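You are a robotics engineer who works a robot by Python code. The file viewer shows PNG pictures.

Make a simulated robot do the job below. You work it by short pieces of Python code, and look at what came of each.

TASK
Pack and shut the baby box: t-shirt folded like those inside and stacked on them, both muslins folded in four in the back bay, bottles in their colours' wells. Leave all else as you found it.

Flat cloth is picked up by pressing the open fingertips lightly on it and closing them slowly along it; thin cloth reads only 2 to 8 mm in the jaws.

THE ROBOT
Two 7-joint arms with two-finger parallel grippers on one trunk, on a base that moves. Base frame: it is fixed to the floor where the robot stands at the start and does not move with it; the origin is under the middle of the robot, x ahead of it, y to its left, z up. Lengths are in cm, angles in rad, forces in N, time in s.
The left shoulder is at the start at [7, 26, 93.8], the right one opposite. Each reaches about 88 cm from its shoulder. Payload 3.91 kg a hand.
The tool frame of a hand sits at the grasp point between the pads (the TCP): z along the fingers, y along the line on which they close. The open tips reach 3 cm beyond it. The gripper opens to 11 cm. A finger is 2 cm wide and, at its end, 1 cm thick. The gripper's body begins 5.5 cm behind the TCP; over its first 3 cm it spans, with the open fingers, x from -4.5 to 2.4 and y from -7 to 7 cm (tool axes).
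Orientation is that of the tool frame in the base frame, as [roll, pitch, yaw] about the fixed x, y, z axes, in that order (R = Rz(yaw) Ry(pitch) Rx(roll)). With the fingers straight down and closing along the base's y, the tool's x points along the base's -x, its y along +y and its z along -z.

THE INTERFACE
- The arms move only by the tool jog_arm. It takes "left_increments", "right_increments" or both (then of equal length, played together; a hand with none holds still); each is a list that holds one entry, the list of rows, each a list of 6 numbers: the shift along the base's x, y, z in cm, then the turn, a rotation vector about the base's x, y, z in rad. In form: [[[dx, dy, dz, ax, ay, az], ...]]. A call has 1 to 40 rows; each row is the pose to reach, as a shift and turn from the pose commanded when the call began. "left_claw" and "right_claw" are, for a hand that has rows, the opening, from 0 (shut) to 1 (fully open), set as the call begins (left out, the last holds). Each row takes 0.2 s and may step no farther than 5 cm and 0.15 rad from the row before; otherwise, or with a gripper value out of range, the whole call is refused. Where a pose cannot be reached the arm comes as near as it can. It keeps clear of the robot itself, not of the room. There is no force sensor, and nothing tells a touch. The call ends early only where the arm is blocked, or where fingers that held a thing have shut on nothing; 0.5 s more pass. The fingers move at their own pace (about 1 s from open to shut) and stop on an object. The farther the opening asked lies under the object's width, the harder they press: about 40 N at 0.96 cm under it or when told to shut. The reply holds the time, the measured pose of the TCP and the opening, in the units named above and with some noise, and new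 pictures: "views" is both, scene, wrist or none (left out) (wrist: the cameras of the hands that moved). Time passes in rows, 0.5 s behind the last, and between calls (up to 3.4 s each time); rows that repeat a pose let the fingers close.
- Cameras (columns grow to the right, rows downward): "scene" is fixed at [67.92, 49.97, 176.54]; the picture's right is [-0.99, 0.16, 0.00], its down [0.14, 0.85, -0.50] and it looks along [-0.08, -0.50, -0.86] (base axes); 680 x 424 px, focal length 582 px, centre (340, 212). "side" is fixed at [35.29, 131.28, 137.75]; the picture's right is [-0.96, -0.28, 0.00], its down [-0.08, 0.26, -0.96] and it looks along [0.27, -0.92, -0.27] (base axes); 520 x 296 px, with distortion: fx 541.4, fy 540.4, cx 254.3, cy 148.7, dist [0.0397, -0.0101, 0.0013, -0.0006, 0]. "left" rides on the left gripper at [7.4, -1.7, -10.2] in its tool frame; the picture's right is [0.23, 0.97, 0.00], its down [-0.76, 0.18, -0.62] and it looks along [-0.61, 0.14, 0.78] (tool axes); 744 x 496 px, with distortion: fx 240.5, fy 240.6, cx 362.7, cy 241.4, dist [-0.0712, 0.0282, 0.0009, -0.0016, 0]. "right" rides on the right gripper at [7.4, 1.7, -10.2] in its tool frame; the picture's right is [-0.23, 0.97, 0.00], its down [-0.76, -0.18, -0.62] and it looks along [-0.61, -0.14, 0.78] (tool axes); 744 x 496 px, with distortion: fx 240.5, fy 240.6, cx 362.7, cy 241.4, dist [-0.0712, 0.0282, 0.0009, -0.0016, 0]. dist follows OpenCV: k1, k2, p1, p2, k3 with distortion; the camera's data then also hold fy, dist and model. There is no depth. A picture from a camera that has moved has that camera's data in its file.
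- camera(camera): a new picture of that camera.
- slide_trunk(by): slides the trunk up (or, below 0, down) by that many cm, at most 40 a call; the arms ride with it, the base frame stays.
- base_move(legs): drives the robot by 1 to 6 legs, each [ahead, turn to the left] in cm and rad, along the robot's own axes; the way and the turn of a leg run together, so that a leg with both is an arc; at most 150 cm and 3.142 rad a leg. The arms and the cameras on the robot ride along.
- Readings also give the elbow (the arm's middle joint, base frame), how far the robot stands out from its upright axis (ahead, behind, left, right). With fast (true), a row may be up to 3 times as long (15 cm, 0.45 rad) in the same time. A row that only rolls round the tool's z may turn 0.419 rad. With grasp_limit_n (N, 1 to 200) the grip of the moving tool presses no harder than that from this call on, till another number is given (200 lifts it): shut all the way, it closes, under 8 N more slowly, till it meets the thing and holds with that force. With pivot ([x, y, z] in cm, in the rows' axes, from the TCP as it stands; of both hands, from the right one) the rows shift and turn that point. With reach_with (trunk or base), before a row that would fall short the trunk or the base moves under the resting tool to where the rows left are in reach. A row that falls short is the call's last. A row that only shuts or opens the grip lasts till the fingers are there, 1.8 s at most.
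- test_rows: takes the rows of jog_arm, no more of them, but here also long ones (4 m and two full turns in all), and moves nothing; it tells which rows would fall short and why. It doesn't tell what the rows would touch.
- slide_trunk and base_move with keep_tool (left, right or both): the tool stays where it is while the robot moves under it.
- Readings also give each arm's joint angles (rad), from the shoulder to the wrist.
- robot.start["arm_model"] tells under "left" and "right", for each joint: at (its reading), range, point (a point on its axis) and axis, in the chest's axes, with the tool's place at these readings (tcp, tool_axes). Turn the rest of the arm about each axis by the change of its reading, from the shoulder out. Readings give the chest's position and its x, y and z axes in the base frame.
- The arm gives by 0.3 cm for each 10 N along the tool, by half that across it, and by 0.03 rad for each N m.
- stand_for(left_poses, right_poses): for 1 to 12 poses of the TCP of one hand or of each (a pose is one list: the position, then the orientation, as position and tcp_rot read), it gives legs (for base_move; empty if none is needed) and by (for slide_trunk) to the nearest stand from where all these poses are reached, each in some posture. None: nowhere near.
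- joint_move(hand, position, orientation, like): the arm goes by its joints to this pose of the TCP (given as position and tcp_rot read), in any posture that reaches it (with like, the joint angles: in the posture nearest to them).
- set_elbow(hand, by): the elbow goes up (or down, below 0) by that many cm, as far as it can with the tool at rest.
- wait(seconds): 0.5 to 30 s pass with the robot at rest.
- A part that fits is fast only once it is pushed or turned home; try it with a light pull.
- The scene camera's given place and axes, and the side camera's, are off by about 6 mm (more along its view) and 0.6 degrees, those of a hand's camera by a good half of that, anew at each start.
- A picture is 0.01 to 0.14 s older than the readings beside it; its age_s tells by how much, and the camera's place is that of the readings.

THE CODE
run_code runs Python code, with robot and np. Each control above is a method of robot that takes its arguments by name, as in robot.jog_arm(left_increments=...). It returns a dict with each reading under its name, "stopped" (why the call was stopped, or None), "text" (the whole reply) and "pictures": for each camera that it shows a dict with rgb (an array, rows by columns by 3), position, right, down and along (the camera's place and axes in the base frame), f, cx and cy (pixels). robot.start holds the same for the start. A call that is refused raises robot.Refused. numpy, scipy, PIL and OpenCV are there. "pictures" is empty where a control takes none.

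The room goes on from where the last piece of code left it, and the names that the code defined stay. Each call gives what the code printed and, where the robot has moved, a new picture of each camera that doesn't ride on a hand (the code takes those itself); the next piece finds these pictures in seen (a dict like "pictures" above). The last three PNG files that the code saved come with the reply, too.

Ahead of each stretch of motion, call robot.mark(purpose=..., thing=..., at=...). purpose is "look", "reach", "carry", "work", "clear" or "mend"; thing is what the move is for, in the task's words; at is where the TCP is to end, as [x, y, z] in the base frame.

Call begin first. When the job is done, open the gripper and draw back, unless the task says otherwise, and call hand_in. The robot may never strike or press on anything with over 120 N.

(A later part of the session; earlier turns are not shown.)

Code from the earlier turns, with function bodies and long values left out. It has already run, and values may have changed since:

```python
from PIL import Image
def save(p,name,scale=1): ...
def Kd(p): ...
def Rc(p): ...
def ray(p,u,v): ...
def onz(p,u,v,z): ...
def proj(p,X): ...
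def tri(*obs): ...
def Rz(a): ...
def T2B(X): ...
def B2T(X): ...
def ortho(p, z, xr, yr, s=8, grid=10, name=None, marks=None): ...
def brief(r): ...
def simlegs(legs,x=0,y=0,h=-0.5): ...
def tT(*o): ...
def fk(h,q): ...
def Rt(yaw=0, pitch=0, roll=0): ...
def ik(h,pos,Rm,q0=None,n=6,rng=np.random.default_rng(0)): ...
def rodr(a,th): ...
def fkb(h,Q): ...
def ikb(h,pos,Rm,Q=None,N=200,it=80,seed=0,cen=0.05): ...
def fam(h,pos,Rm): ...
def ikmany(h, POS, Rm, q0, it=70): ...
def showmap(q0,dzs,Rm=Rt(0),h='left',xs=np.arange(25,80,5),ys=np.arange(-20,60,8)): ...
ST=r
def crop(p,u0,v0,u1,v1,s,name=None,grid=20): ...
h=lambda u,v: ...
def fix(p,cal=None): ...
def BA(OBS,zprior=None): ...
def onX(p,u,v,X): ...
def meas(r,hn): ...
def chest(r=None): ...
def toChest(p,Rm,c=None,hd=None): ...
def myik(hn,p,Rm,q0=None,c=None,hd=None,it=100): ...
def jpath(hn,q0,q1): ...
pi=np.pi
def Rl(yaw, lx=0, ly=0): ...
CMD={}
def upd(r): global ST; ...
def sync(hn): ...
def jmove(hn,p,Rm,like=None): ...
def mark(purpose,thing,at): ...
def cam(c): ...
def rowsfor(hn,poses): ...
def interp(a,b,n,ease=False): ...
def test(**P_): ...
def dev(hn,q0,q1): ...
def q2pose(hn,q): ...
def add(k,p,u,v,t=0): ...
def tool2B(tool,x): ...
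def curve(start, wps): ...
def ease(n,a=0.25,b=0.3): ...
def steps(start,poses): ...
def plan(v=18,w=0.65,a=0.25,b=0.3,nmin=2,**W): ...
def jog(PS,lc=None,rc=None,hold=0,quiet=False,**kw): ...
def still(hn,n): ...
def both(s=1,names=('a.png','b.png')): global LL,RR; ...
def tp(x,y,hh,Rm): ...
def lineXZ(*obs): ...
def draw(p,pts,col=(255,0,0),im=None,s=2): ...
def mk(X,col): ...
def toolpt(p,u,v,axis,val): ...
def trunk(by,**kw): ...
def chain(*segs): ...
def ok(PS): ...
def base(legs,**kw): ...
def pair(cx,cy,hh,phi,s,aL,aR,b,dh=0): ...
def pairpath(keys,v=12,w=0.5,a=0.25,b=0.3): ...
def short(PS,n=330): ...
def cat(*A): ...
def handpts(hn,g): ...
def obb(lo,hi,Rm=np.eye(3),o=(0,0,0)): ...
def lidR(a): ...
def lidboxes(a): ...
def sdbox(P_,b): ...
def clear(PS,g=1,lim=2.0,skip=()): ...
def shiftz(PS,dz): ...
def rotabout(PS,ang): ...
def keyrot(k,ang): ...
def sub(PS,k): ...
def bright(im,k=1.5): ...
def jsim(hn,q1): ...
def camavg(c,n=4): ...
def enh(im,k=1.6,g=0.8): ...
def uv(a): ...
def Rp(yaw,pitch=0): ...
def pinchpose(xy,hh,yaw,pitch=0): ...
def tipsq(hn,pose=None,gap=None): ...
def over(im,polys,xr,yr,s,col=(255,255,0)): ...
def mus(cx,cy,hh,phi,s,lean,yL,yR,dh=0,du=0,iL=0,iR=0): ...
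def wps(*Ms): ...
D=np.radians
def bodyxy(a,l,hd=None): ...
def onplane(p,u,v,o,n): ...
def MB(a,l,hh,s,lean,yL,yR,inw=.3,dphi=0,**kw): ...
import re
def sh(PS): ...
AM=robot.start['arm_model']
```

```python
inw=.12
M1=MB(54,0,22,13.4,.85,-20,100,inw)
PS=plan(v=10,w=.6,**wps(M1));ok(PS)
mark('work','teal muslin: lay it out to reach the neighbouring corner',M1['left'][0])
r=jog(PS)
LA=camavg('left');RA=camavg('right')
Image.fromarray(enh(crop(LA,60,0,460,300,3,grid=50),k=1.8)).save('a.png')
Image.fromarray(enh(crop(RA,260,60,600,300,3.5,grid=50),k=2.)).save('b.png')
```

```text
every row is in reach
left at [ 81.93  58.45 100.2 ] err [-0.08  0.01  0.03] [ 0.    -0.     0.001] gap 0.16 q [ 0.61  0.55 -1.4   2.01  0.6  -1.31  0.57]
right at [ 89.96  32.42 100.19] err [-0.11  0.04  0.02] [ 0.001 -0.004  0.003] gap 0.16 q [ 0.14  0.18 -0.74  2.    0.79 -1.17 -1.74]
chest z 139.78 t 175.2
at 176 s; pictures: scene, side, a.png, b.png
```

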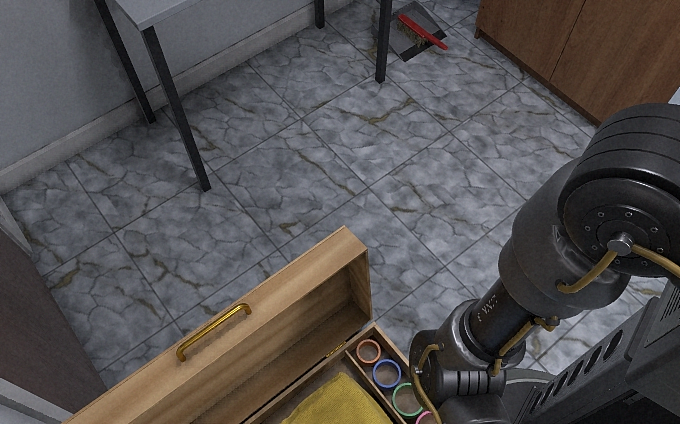

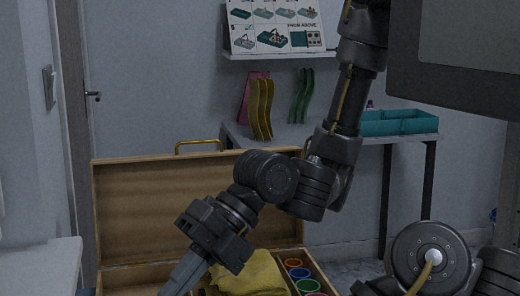

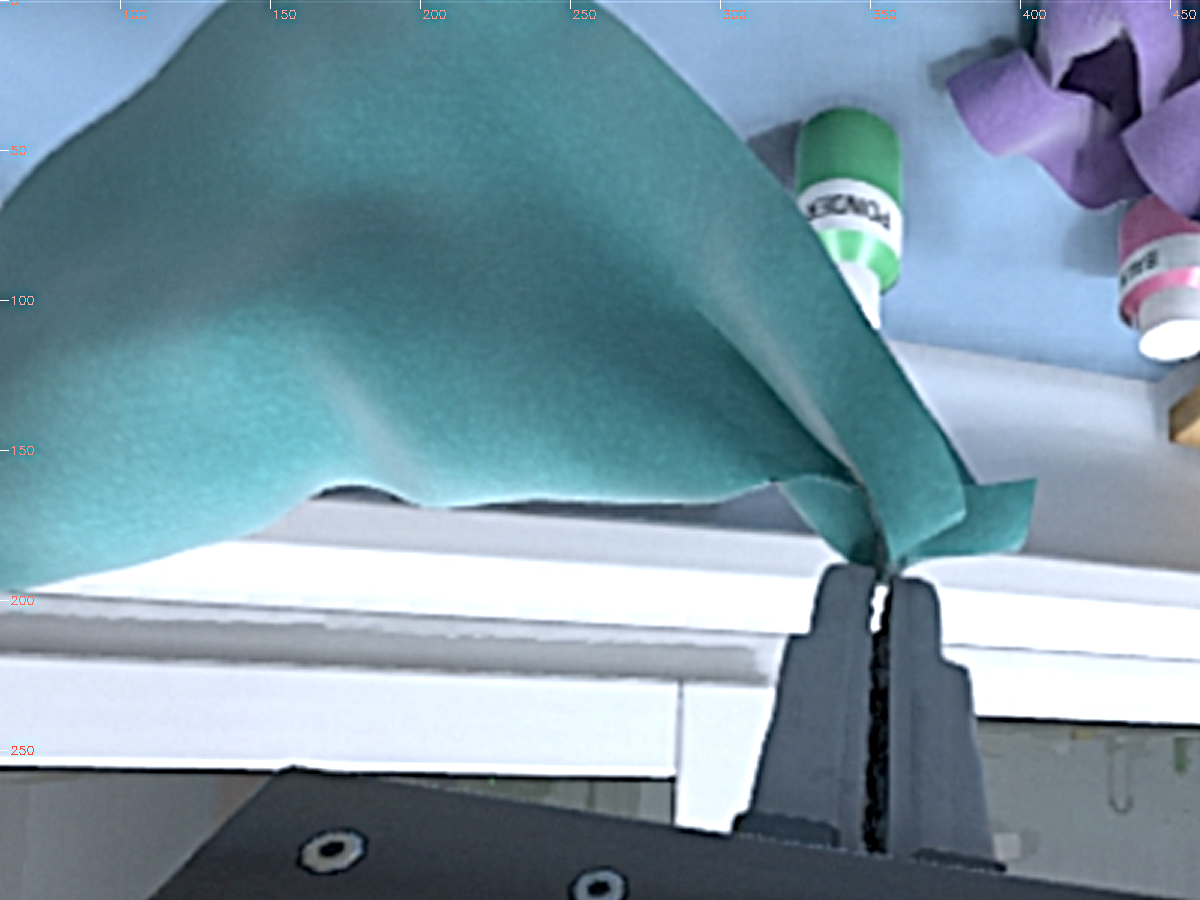

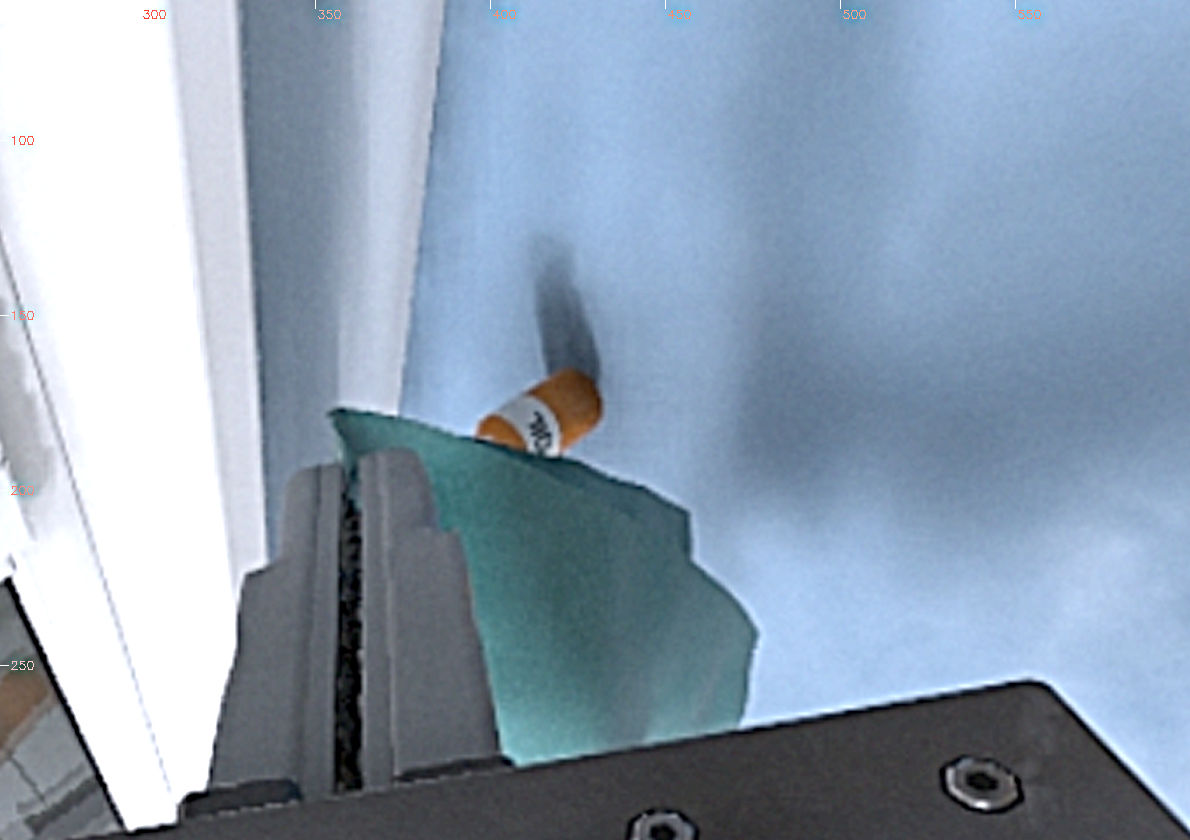

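```python
def tips():
    return [CMD[hn][0]+3*CMD[hn][1][:,2] for hn in ('left','right')]
tl,tr=tips();o=(tl+tr)/2;HD=chest()[1];n=np.r_[uv(HD),0];vv=np.r_[uv(HD+pi/2),0]
for nm,(u,v) in dict(far=(457,206),near=(476.5,241)).items():
    for off in (-2,1,4):
        X=onplane(RA,u,v,o+off*vv,vv);print(nm,off,'u %.1f z %.1f'%((X-o)@n,X[2]-76.2),end=' | ')
    print()
for nm,(u,v) in dict(sag=(250,166),sag2=(178,161),k=(320,160)).items():
    for off in (0,2):
        X=onplane(LA,u,v,o+off*n,n);print(nm,off,'v %.1f z %.1f'%((X-o)@vv,X[2]-76.2),end=' | ')
    print()
save(LA,'a.png',1.5)
```

```text
far -2 u 3.3 z 4.4 | far 1 u 5.3 z 0.6 | far 4 u 7.3 z -3.2 | 
near -2 u -1.9 z 8.8 | near 1 u -0.8 z 5.7 | near 4 u 0.4 z 2.6 | 
sag 0 v 6.8 z 19.6 | sag 2 v 5.7 z 18.8 | 
sag2 0 v 1.7 z 19.1 | sag2 2 v -0.2 z 18.4 | 
k 0 v 11.4 z 19.2 | k 2 v 10.9 z 18.5 |
at 176 s; pictures: a.png
```

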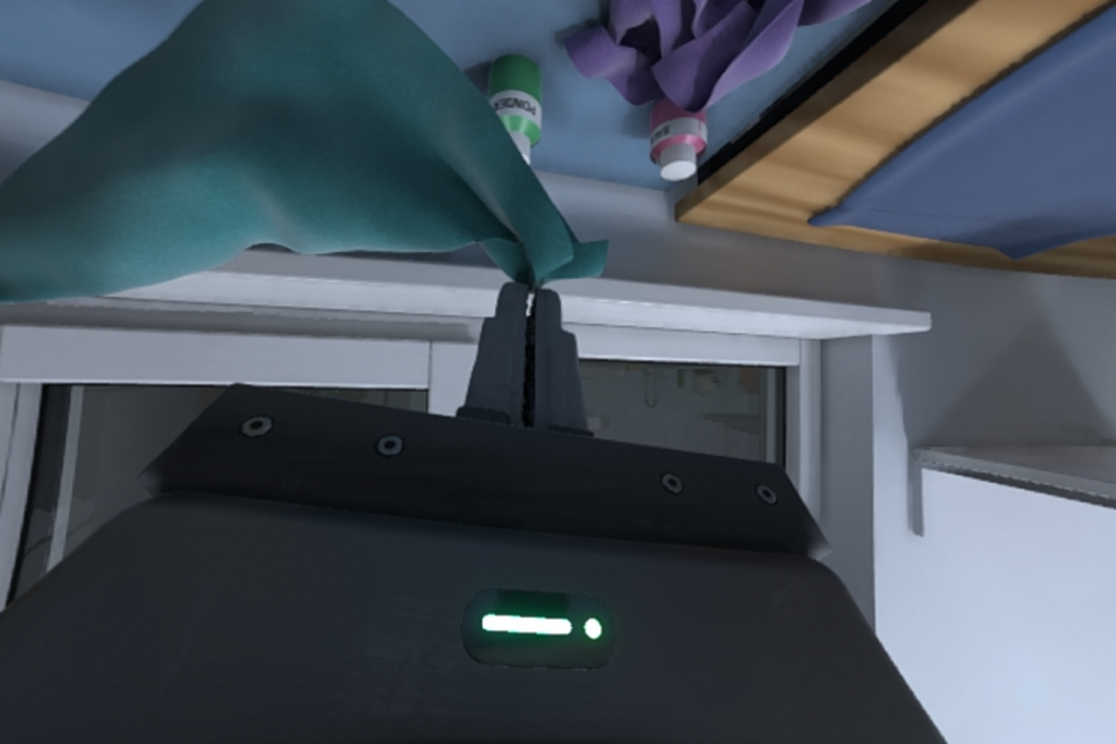

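```python
PS=plan(v=12,w=.6,**wps(MB(50.5,0.5,16,13.9,.75,-12,97,inw),MB(43,1,7.5,14,.55,-5,93,inw),MB(34.5,1.5,1.5,14,.35,0,90,inw)));ok(PS);clear(PS,.2)
mark('work','teal muslin: lay it out to reach the neighbouring corner',PS['left'][-1][0])
r=jog(PS)
LA=camavg('left');RA=camavg('right')
save(LA,'a.png',2);save(RA,'b.png',2)
```

```text
every row is in reach
clear: {}
left at [63.78 55.22 80.51] err [-0.04  0.01  0.01] [-0.     0.001 -0.002] gap 0.16 q [-0.06  0.47 -0.81  1.85 -0.16 -1.14  1.1 ]
right at [72.25 27.9  80.52] err [-0.04  0.08  0.02] [ 0.002  0.    -0.   ] gap 0.16 q [-0.28  0.08 -0.49  1.82  0.3  -1.15 -1.37]
chest z 139.77 t 179.2
at 179 s; pictures: scene, side, a.png, b.png
```

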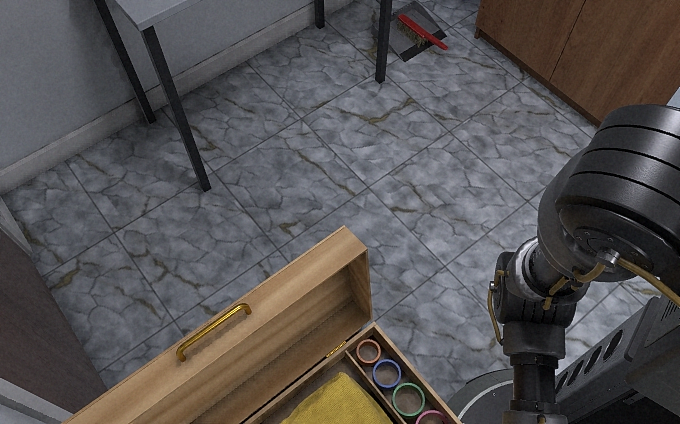

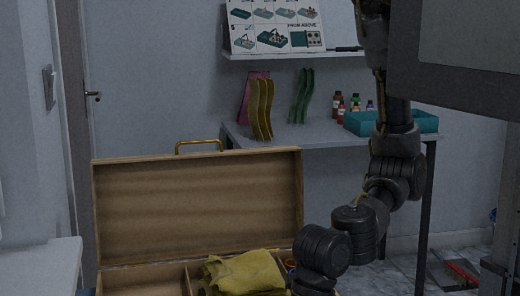

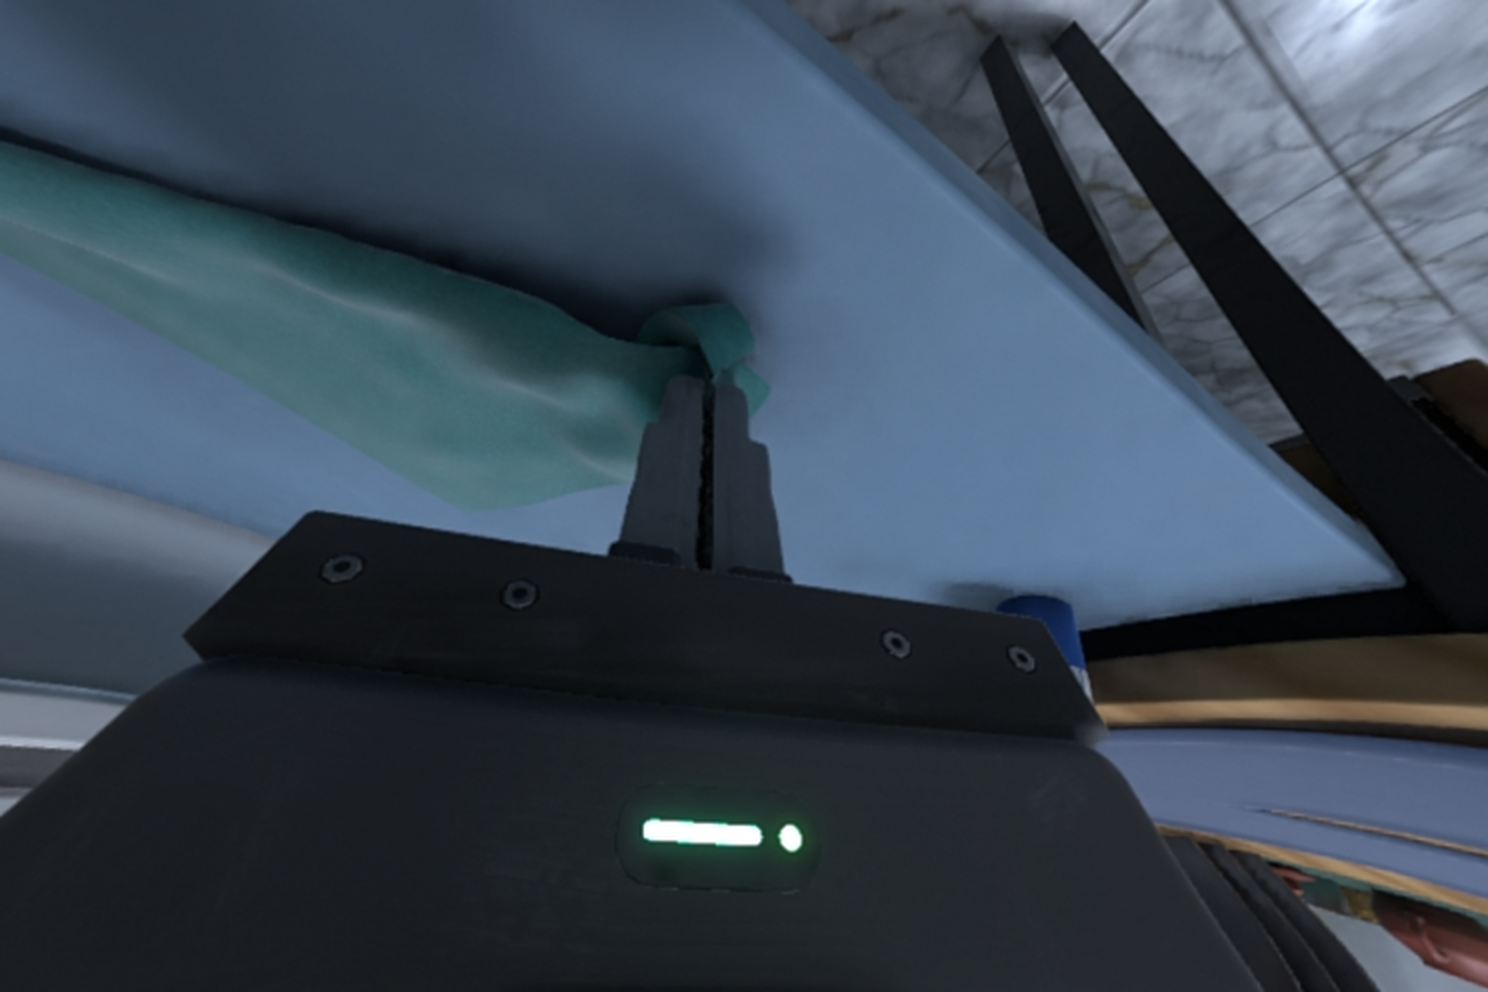

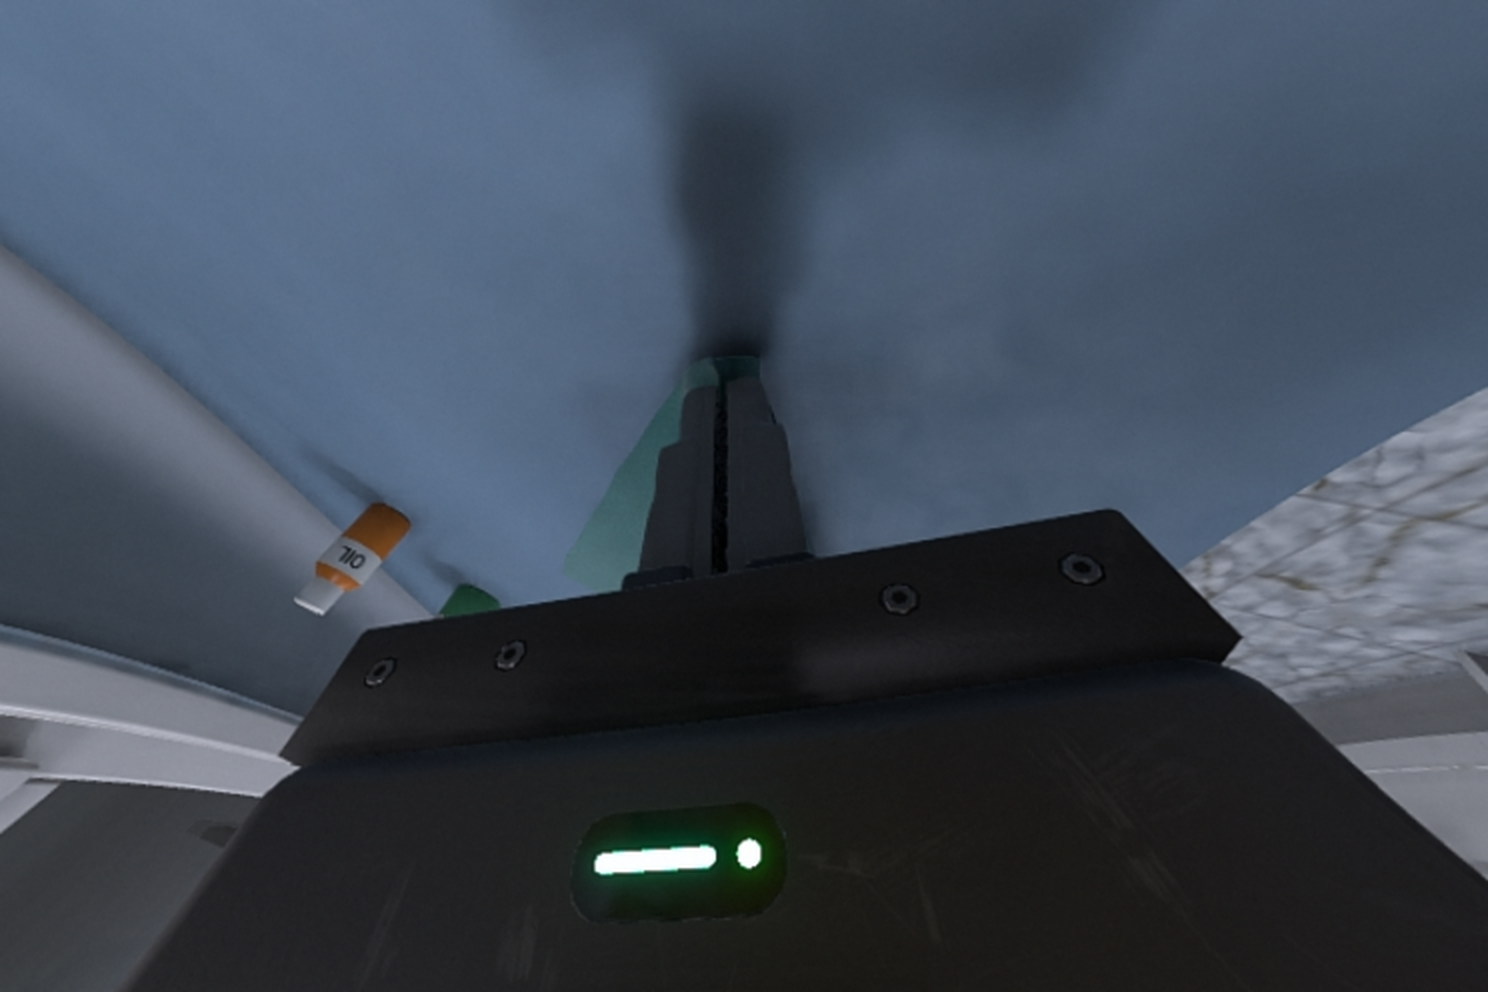

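```python
print(tT((LA,*h(466,511)),(RA,*h(563,570))))
print(B2T(onz(LA,*h(466,511),76.2)),B2T(onz(RA,*h(563,570),76.2)),tips())
xr,yr=(58,98),(20,68)
Image.fromarray(np.vstack([enh(ortho(LA,76.2,xr,yr,s=16,grid=5),k=1.8),enh(ortho(RA,76.2,xr,yr,s=16,grid=5),k=1.8)])).save('a.png')
```

```text
(array([85.8, 48.6, 75.5]), [0.15, 0.15])
[84.28916158 48.76580105 76.2       ] [84.67566892 46.54259435 76.2       ] [array([64.90117081, 55.18849447, 77.7       ]), array([73.17573659, 28.43907277, 77.7       ])]
at 179 s; pictures: a.png
```

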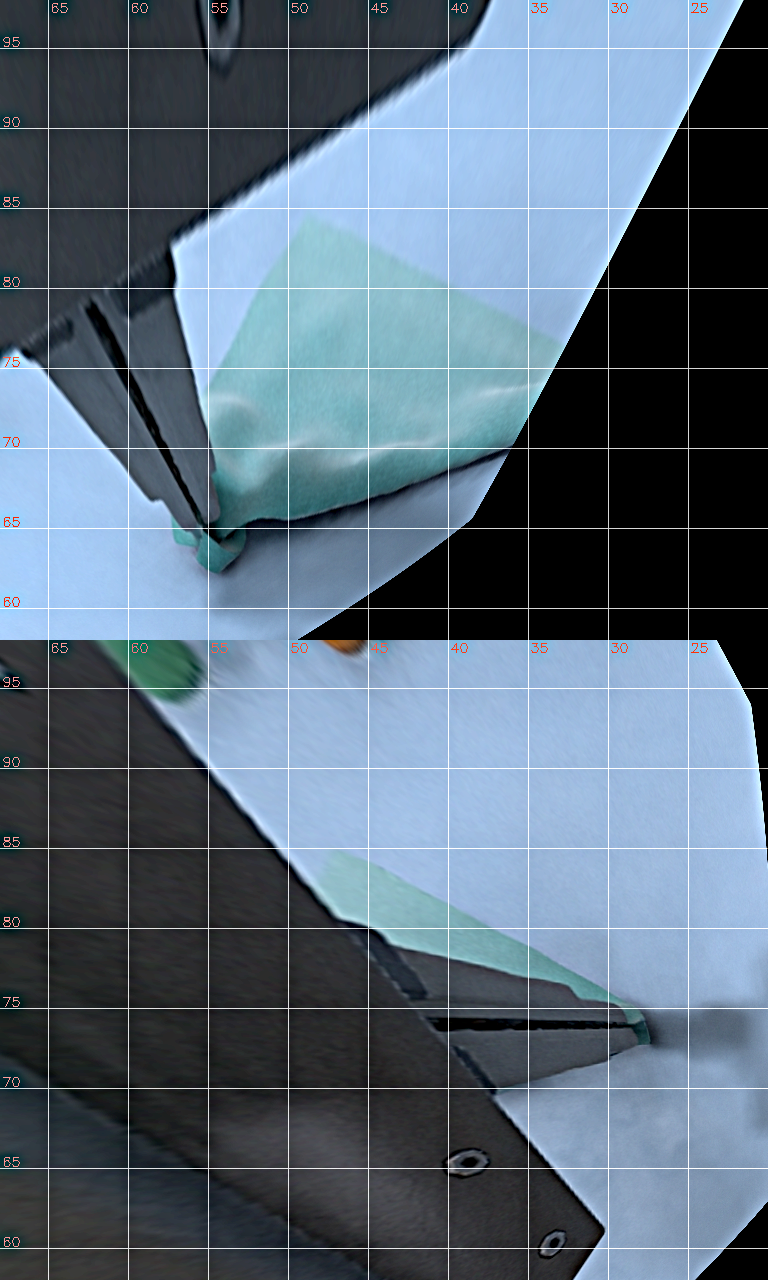

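```python
LA=camavg('left',10);RA=camavg('right',10)
def con(im,lo=1,hi=99):
    f=im.astype(np.float32);a=np.percentile(f,lo,axis=(0,1));b=np.percentile(f,hi,axis=(0,1));return np.clip((f-a)/(b-a)*255,0,255).astype(np.uint8)
Image.fromarray(con(crop(LA,60,100,340,275,5,grid=0))).save('a.png')
Image.fromarray(con(crop(RA,260,190,360,305,8,grid=0))).save('b.png')
```

```text
at 179 s; pictures: a.png, b.png
```

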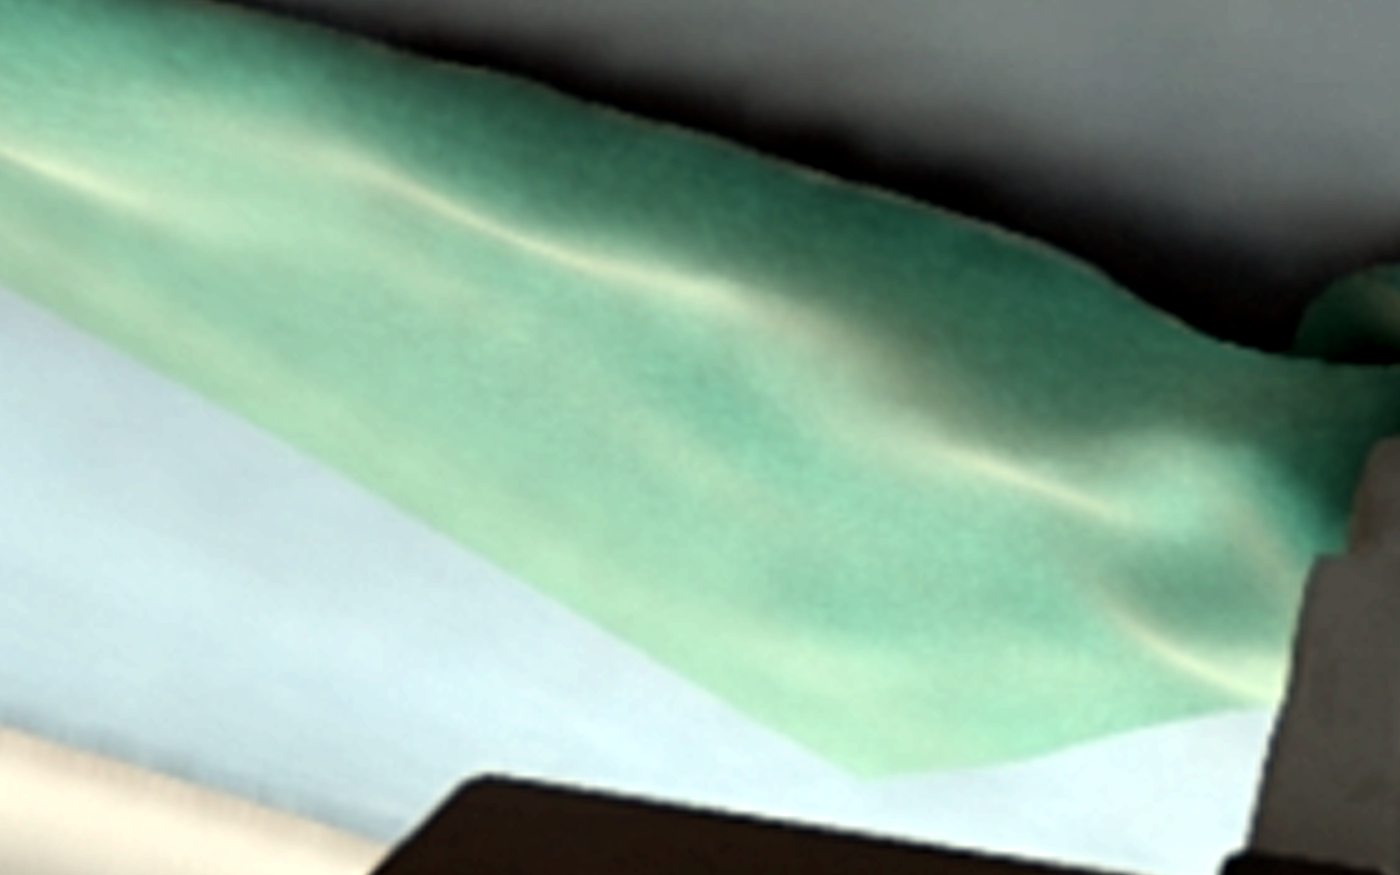

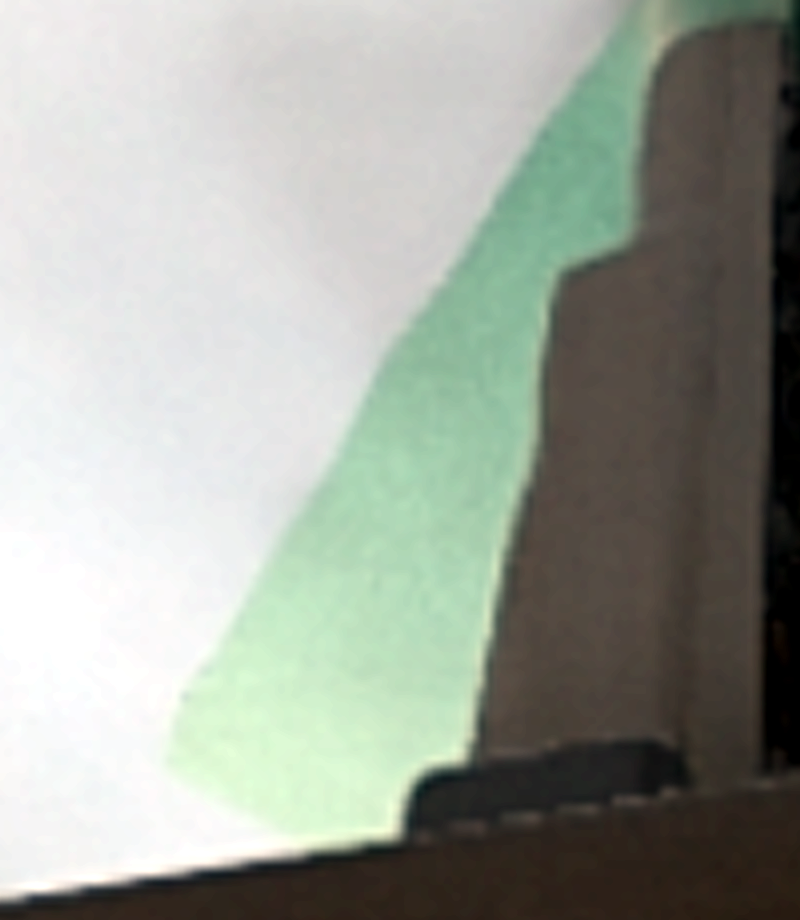

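```python
p,Rm=CMD['left']
tg=pinchpose((82.3,46.4),4.5,D(-27),0.0)
PS=plan(v=16,w=.7,left=[(p+np.array([0.5,0,4.5]),Rm),pinchpose((74,50.5),7,D(-10),0.1),tg])
PS={'left':[CMD['left']]*2+PS['left']};ok(PS);clear({**PS,'right':[CMD['right']]*len(PS['left'])},3)
mark('reach','teal muslin: neighbouring corner',tg[0])
r=jog(PS,lc=3.1)
LA=camavg('left',8)
xr,yr=(70,90),(37,57)
im=over(enh(ortho(LA,76.2,xr,yr,s=45,grid=2)),tipsq('left'),xr,yr,45);Image.fromarray(im).save('a.png')
Image.fromarray(con(crop(LA,150,0,560,290,3,grid=0))).save('b.png')
```

```text
every row is in reach
clear: {}
left at [82.33 46.43 83.68] err [ 0.03  0.03 -0.02] [-0.     0.     0.001] gap 3.07 q [ 0.44 -0.15 -0.42  1.06 -0.87 -1.5   0.55]
chest z 139.85 t 183.1
at 183 s; pictures: scene, side, a.png, b.png
```

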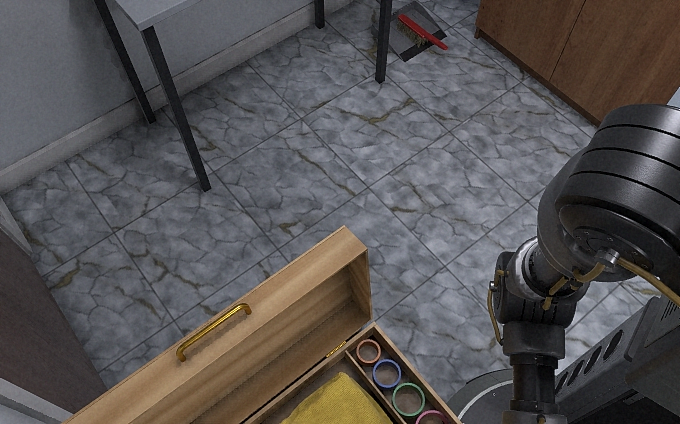

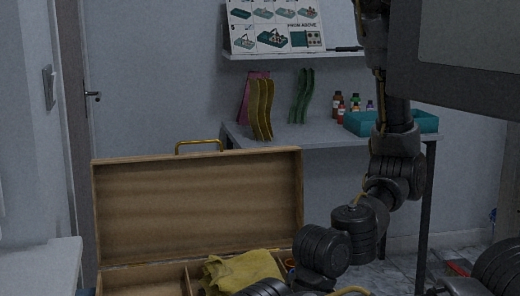

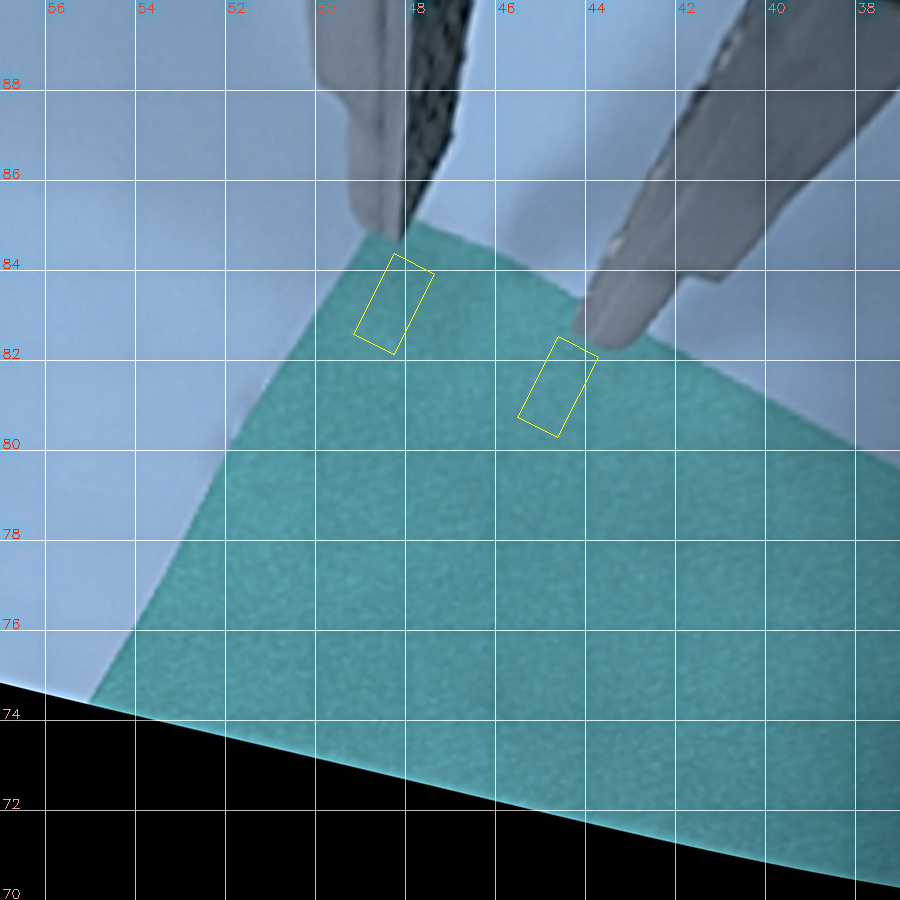

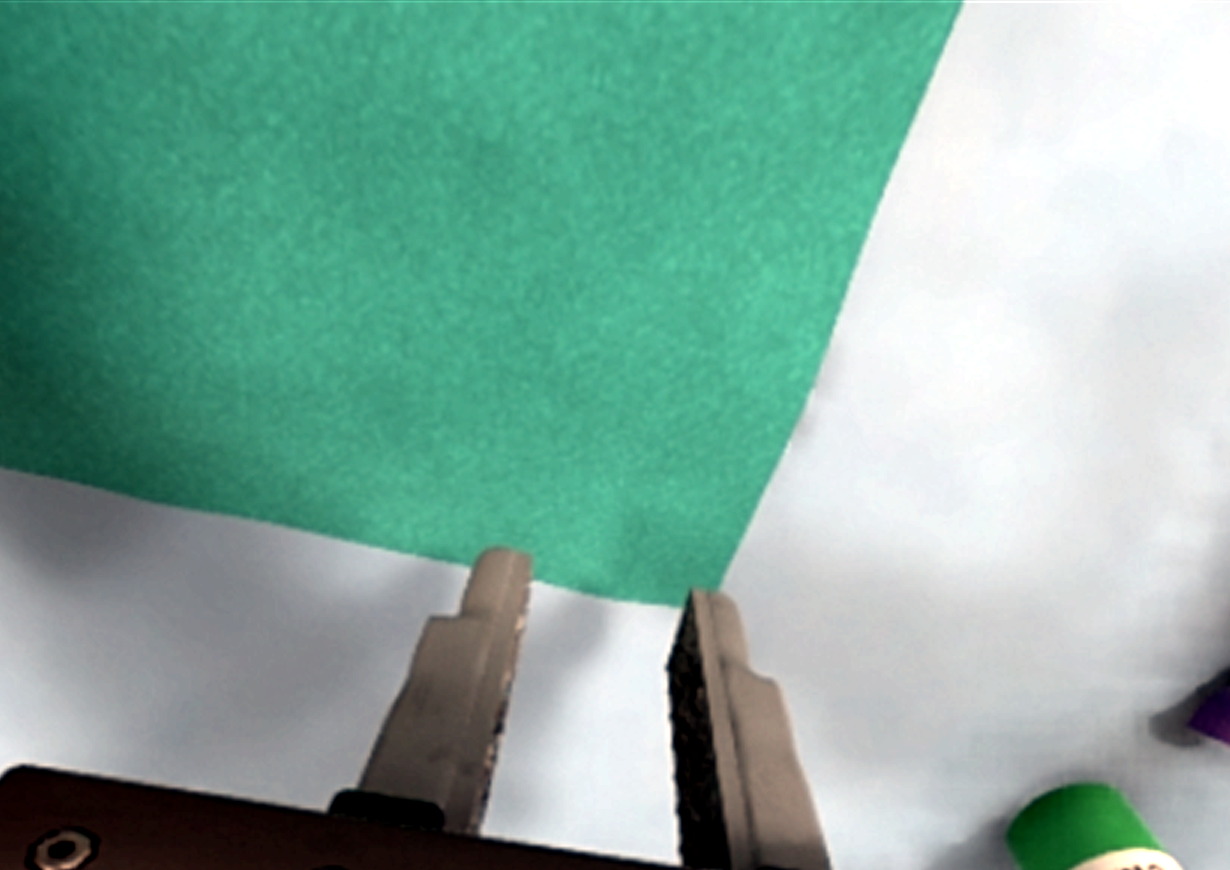

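```python
tg=pinchpose((82.85,46.1),-0.48,D(-29),0.0)
PS=plan(v=7,nmin=5,left=[pinchpose((82.85,46.1),1.0,D(-29),0.0),tg])
mark('reach','teal muslin: neighbouring corner',tg[0])
r=jog(PS)
print([q[:,2].mean().round(3) for q in tipsq('left')])
LA0=camavg('left',3)
Image.fromarray(enh(crop(LA0,260,140,460,260,5))).save('b.png')
```

```text
left at [82.91 46.16 79.13] err [0.06 0.06 0.41] [ 0.001 -0.001  0.001] gap 3.07 q [ 0.52 -0.13 -0.61  0.83 -0.7  -1.26  0.46]
chest z 139.87 t 184.4
[np.float64(76.133), np.float64(76.127)]
at 184 s; pictures: scene, side, b.png
```

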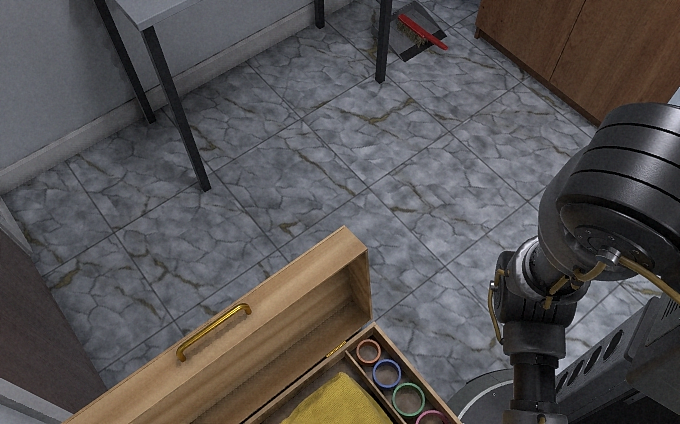

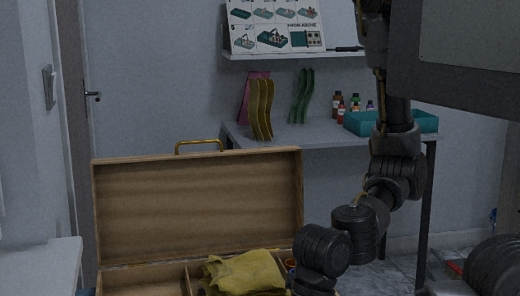

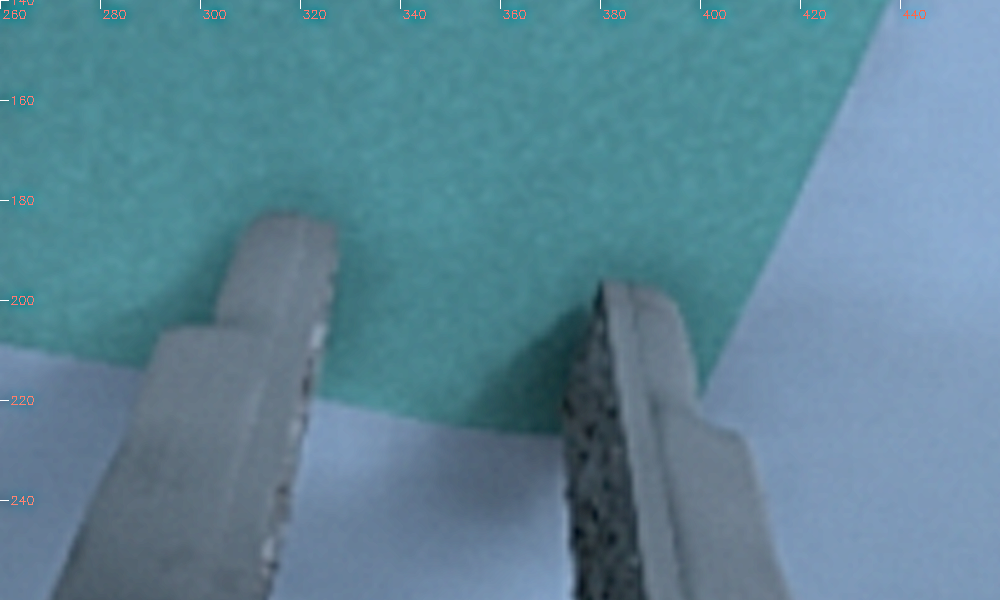

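```python
mark('work','teal muslin: pinch the neighbouring corner',CMD['left'][0])
r=jog({'left':[CMD['left']]*11},lc=0,grasp_limit_n=7.5)
LA=camavg('left',3)
Image.fromarray(enh(crop(LA,200,80,480,280,4))).save('b.png')
```

```text
left at [82.92 46.05 79.13] err [ 0.07 -0.05  0.41] [-0.    -0.008 -0.002] gap 1.18 q [ 0.52 -0.12 -0.61  0.84 -0.7  -1.26  0.47]
chest z 139.85 t 188.6
at 189 s; pictures: scene, side, b.png
```

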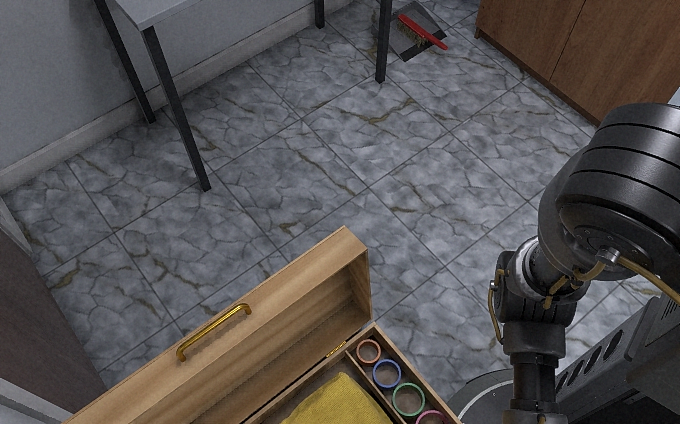

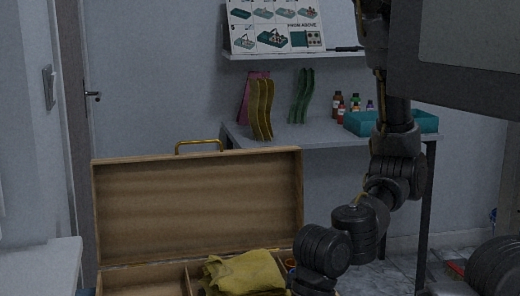

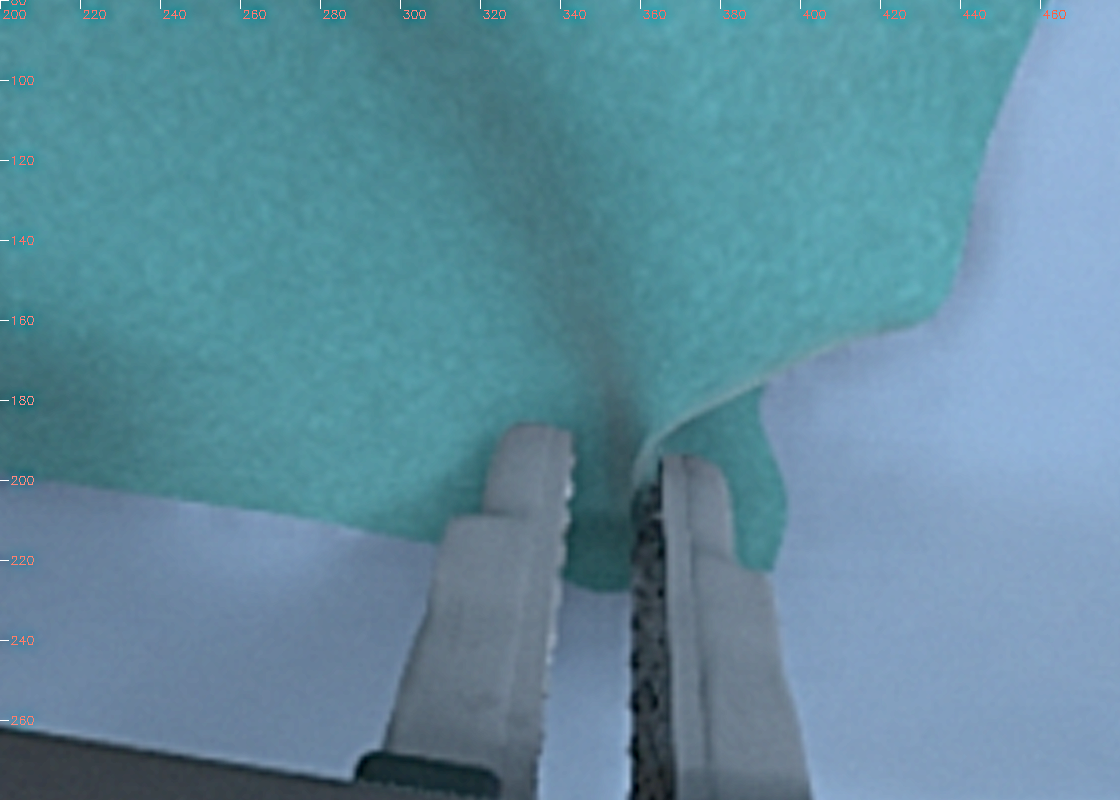

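```python
p,Rm=CMD['left']
r=jog({'left':[(p+np.array([0,0,.1]),Rm),(p+np.array([0,0,.25]),Rm),(p+np.array([0,0,.3]),Rm)]},lc=0,grasp_limit_n=20)
LA=camavg('left',3)
Image.fromarray(enh(crop(LA,200,80,480,280,4))).save('b.png')
```

```text
left at [82.91 46.14 79.15] err [0.06 0.04 0.13] [-0.004 -0.004  0.003] gap 0.16 q [ 0.52 -0.12 -0.6   0.84 -0.7  -1.26  0.47]
chest z 139.84 t 189.7
at 190 s; pictures: scene, side, b.png
```

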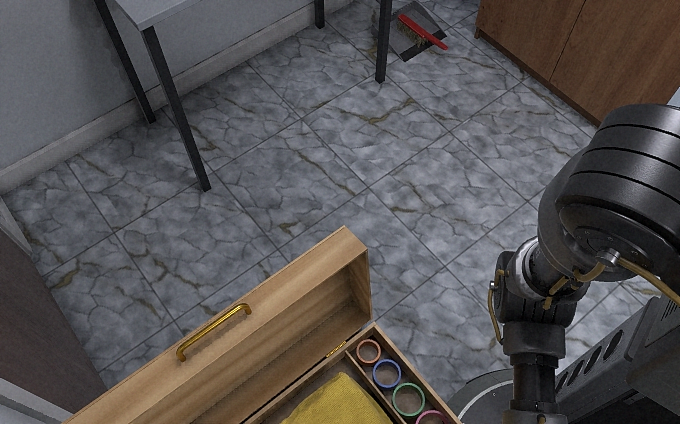

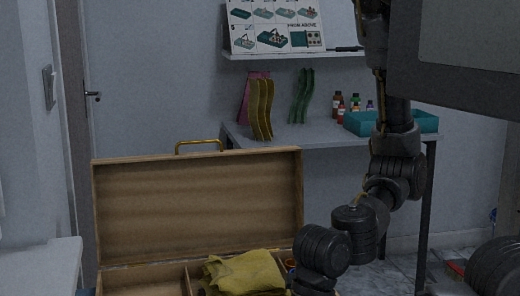

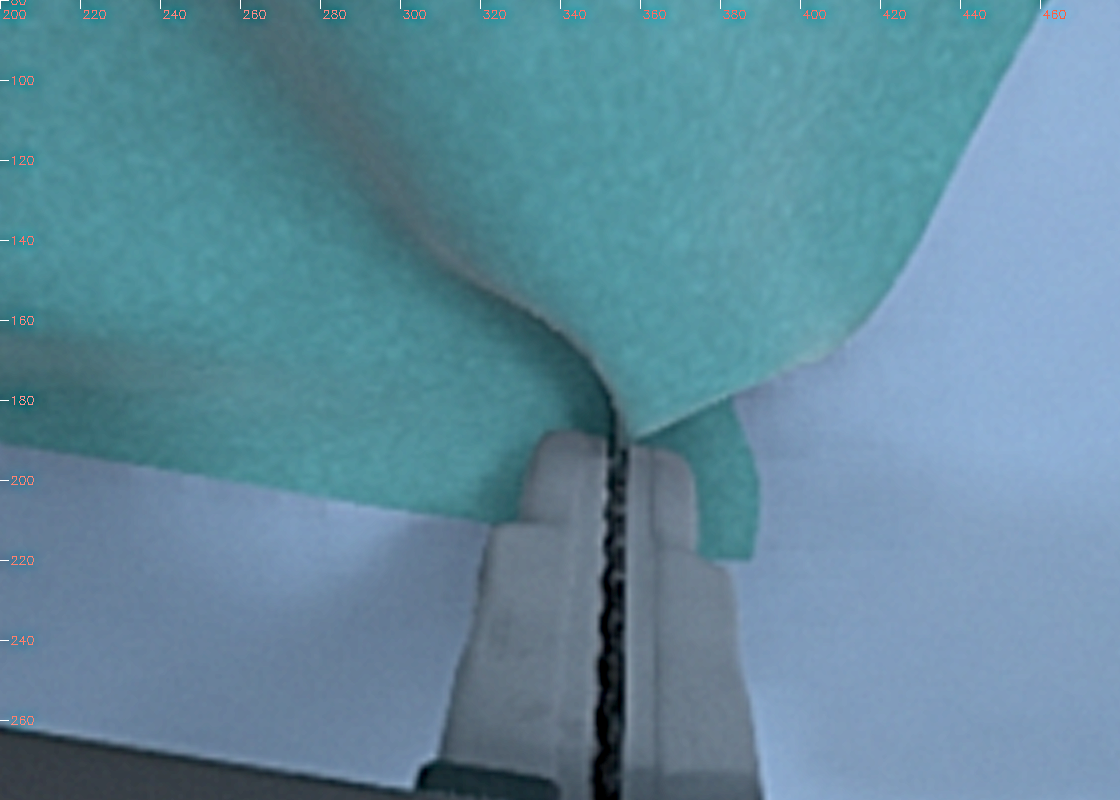

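```python
inw=.15;S=9.45
def liftpath(lat=0,a3=55):
    M1=mus(78.6,37.8,5,-0.4,9.55,.2,D(0),D(135),iL=.05,iR=.25)
    M2=mus(82.5,41,16,-0.02,S,.55,D(0),D(135),iL=.12,iR=.18)
    M3=MB(a3,lat,28,S,.9,0,135,inw)
    return dict(v=15,w=.6,**wps(M1,M2,M3))
def lay1(lat=0,a3=55): return dict(v=12,w=.6,**wps(MB(a3-3,lat,23.5,S,.85,0,135,inw),MB(a3-9.5,lat,17.5,S,.8,0,135,inw),MB(a3-17,lat,9.5,S,.6,0,135,inw)))
for lat in (0,-2):
  for a3 in (55,57):
    PS=chain(liftpath(lat,a3),lay1(lat,a3));print(lat,a3,len(PS['left']),sh(PS));clear(PS,.2)
```

```text
0 55 30 OK
clear: {}
0 57 30 OK
clear: {}
-2 55 30 OK
clear: {}
-2 57 30 OK
clear: {}
at 190 s; pictures: scene, side
```

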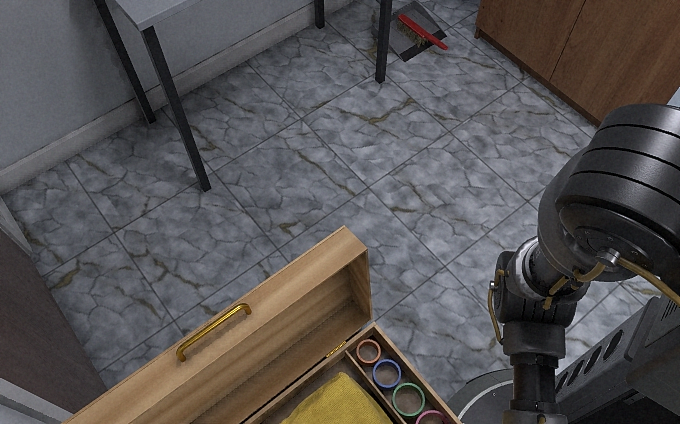

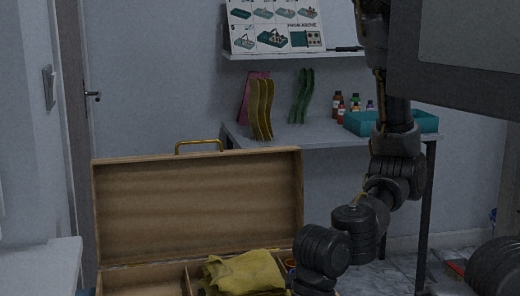

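```python
PS=chain(liftpath(-2,55));ok(PS)
mark('work','teal muslin: lift by two corners to hang it open',PS['left'][-1][0])
r=jog(PS,lc=0,rc=0,grasp_limit_n=20)
LA=camavg('left',3);RA=camavg('right',3)
save(LA,'a.png',2);save(RA,'b.png',2)
```

```text
every row is in reach
left at [ 84.5   53.1  106.02] err [-0.09 -0.   -0.02] [ 0.     0.001 -0.003] gap 0.16 q [ 0.84  0.47 -1.47  2.06  0.08 -1.49  1.51]
right at [ 90.3   34.58 106.08] err [-0.04  0.07  0.04] [-0.002 -0.003  0.002] gap 0.16 q [ 0.82  0.55 -1.52  2.1   0.48 -1.44 -1.2 ]
chest z 139.82 t 193.3
at 194 s; pictures: scene, side, a.png, b.png
```

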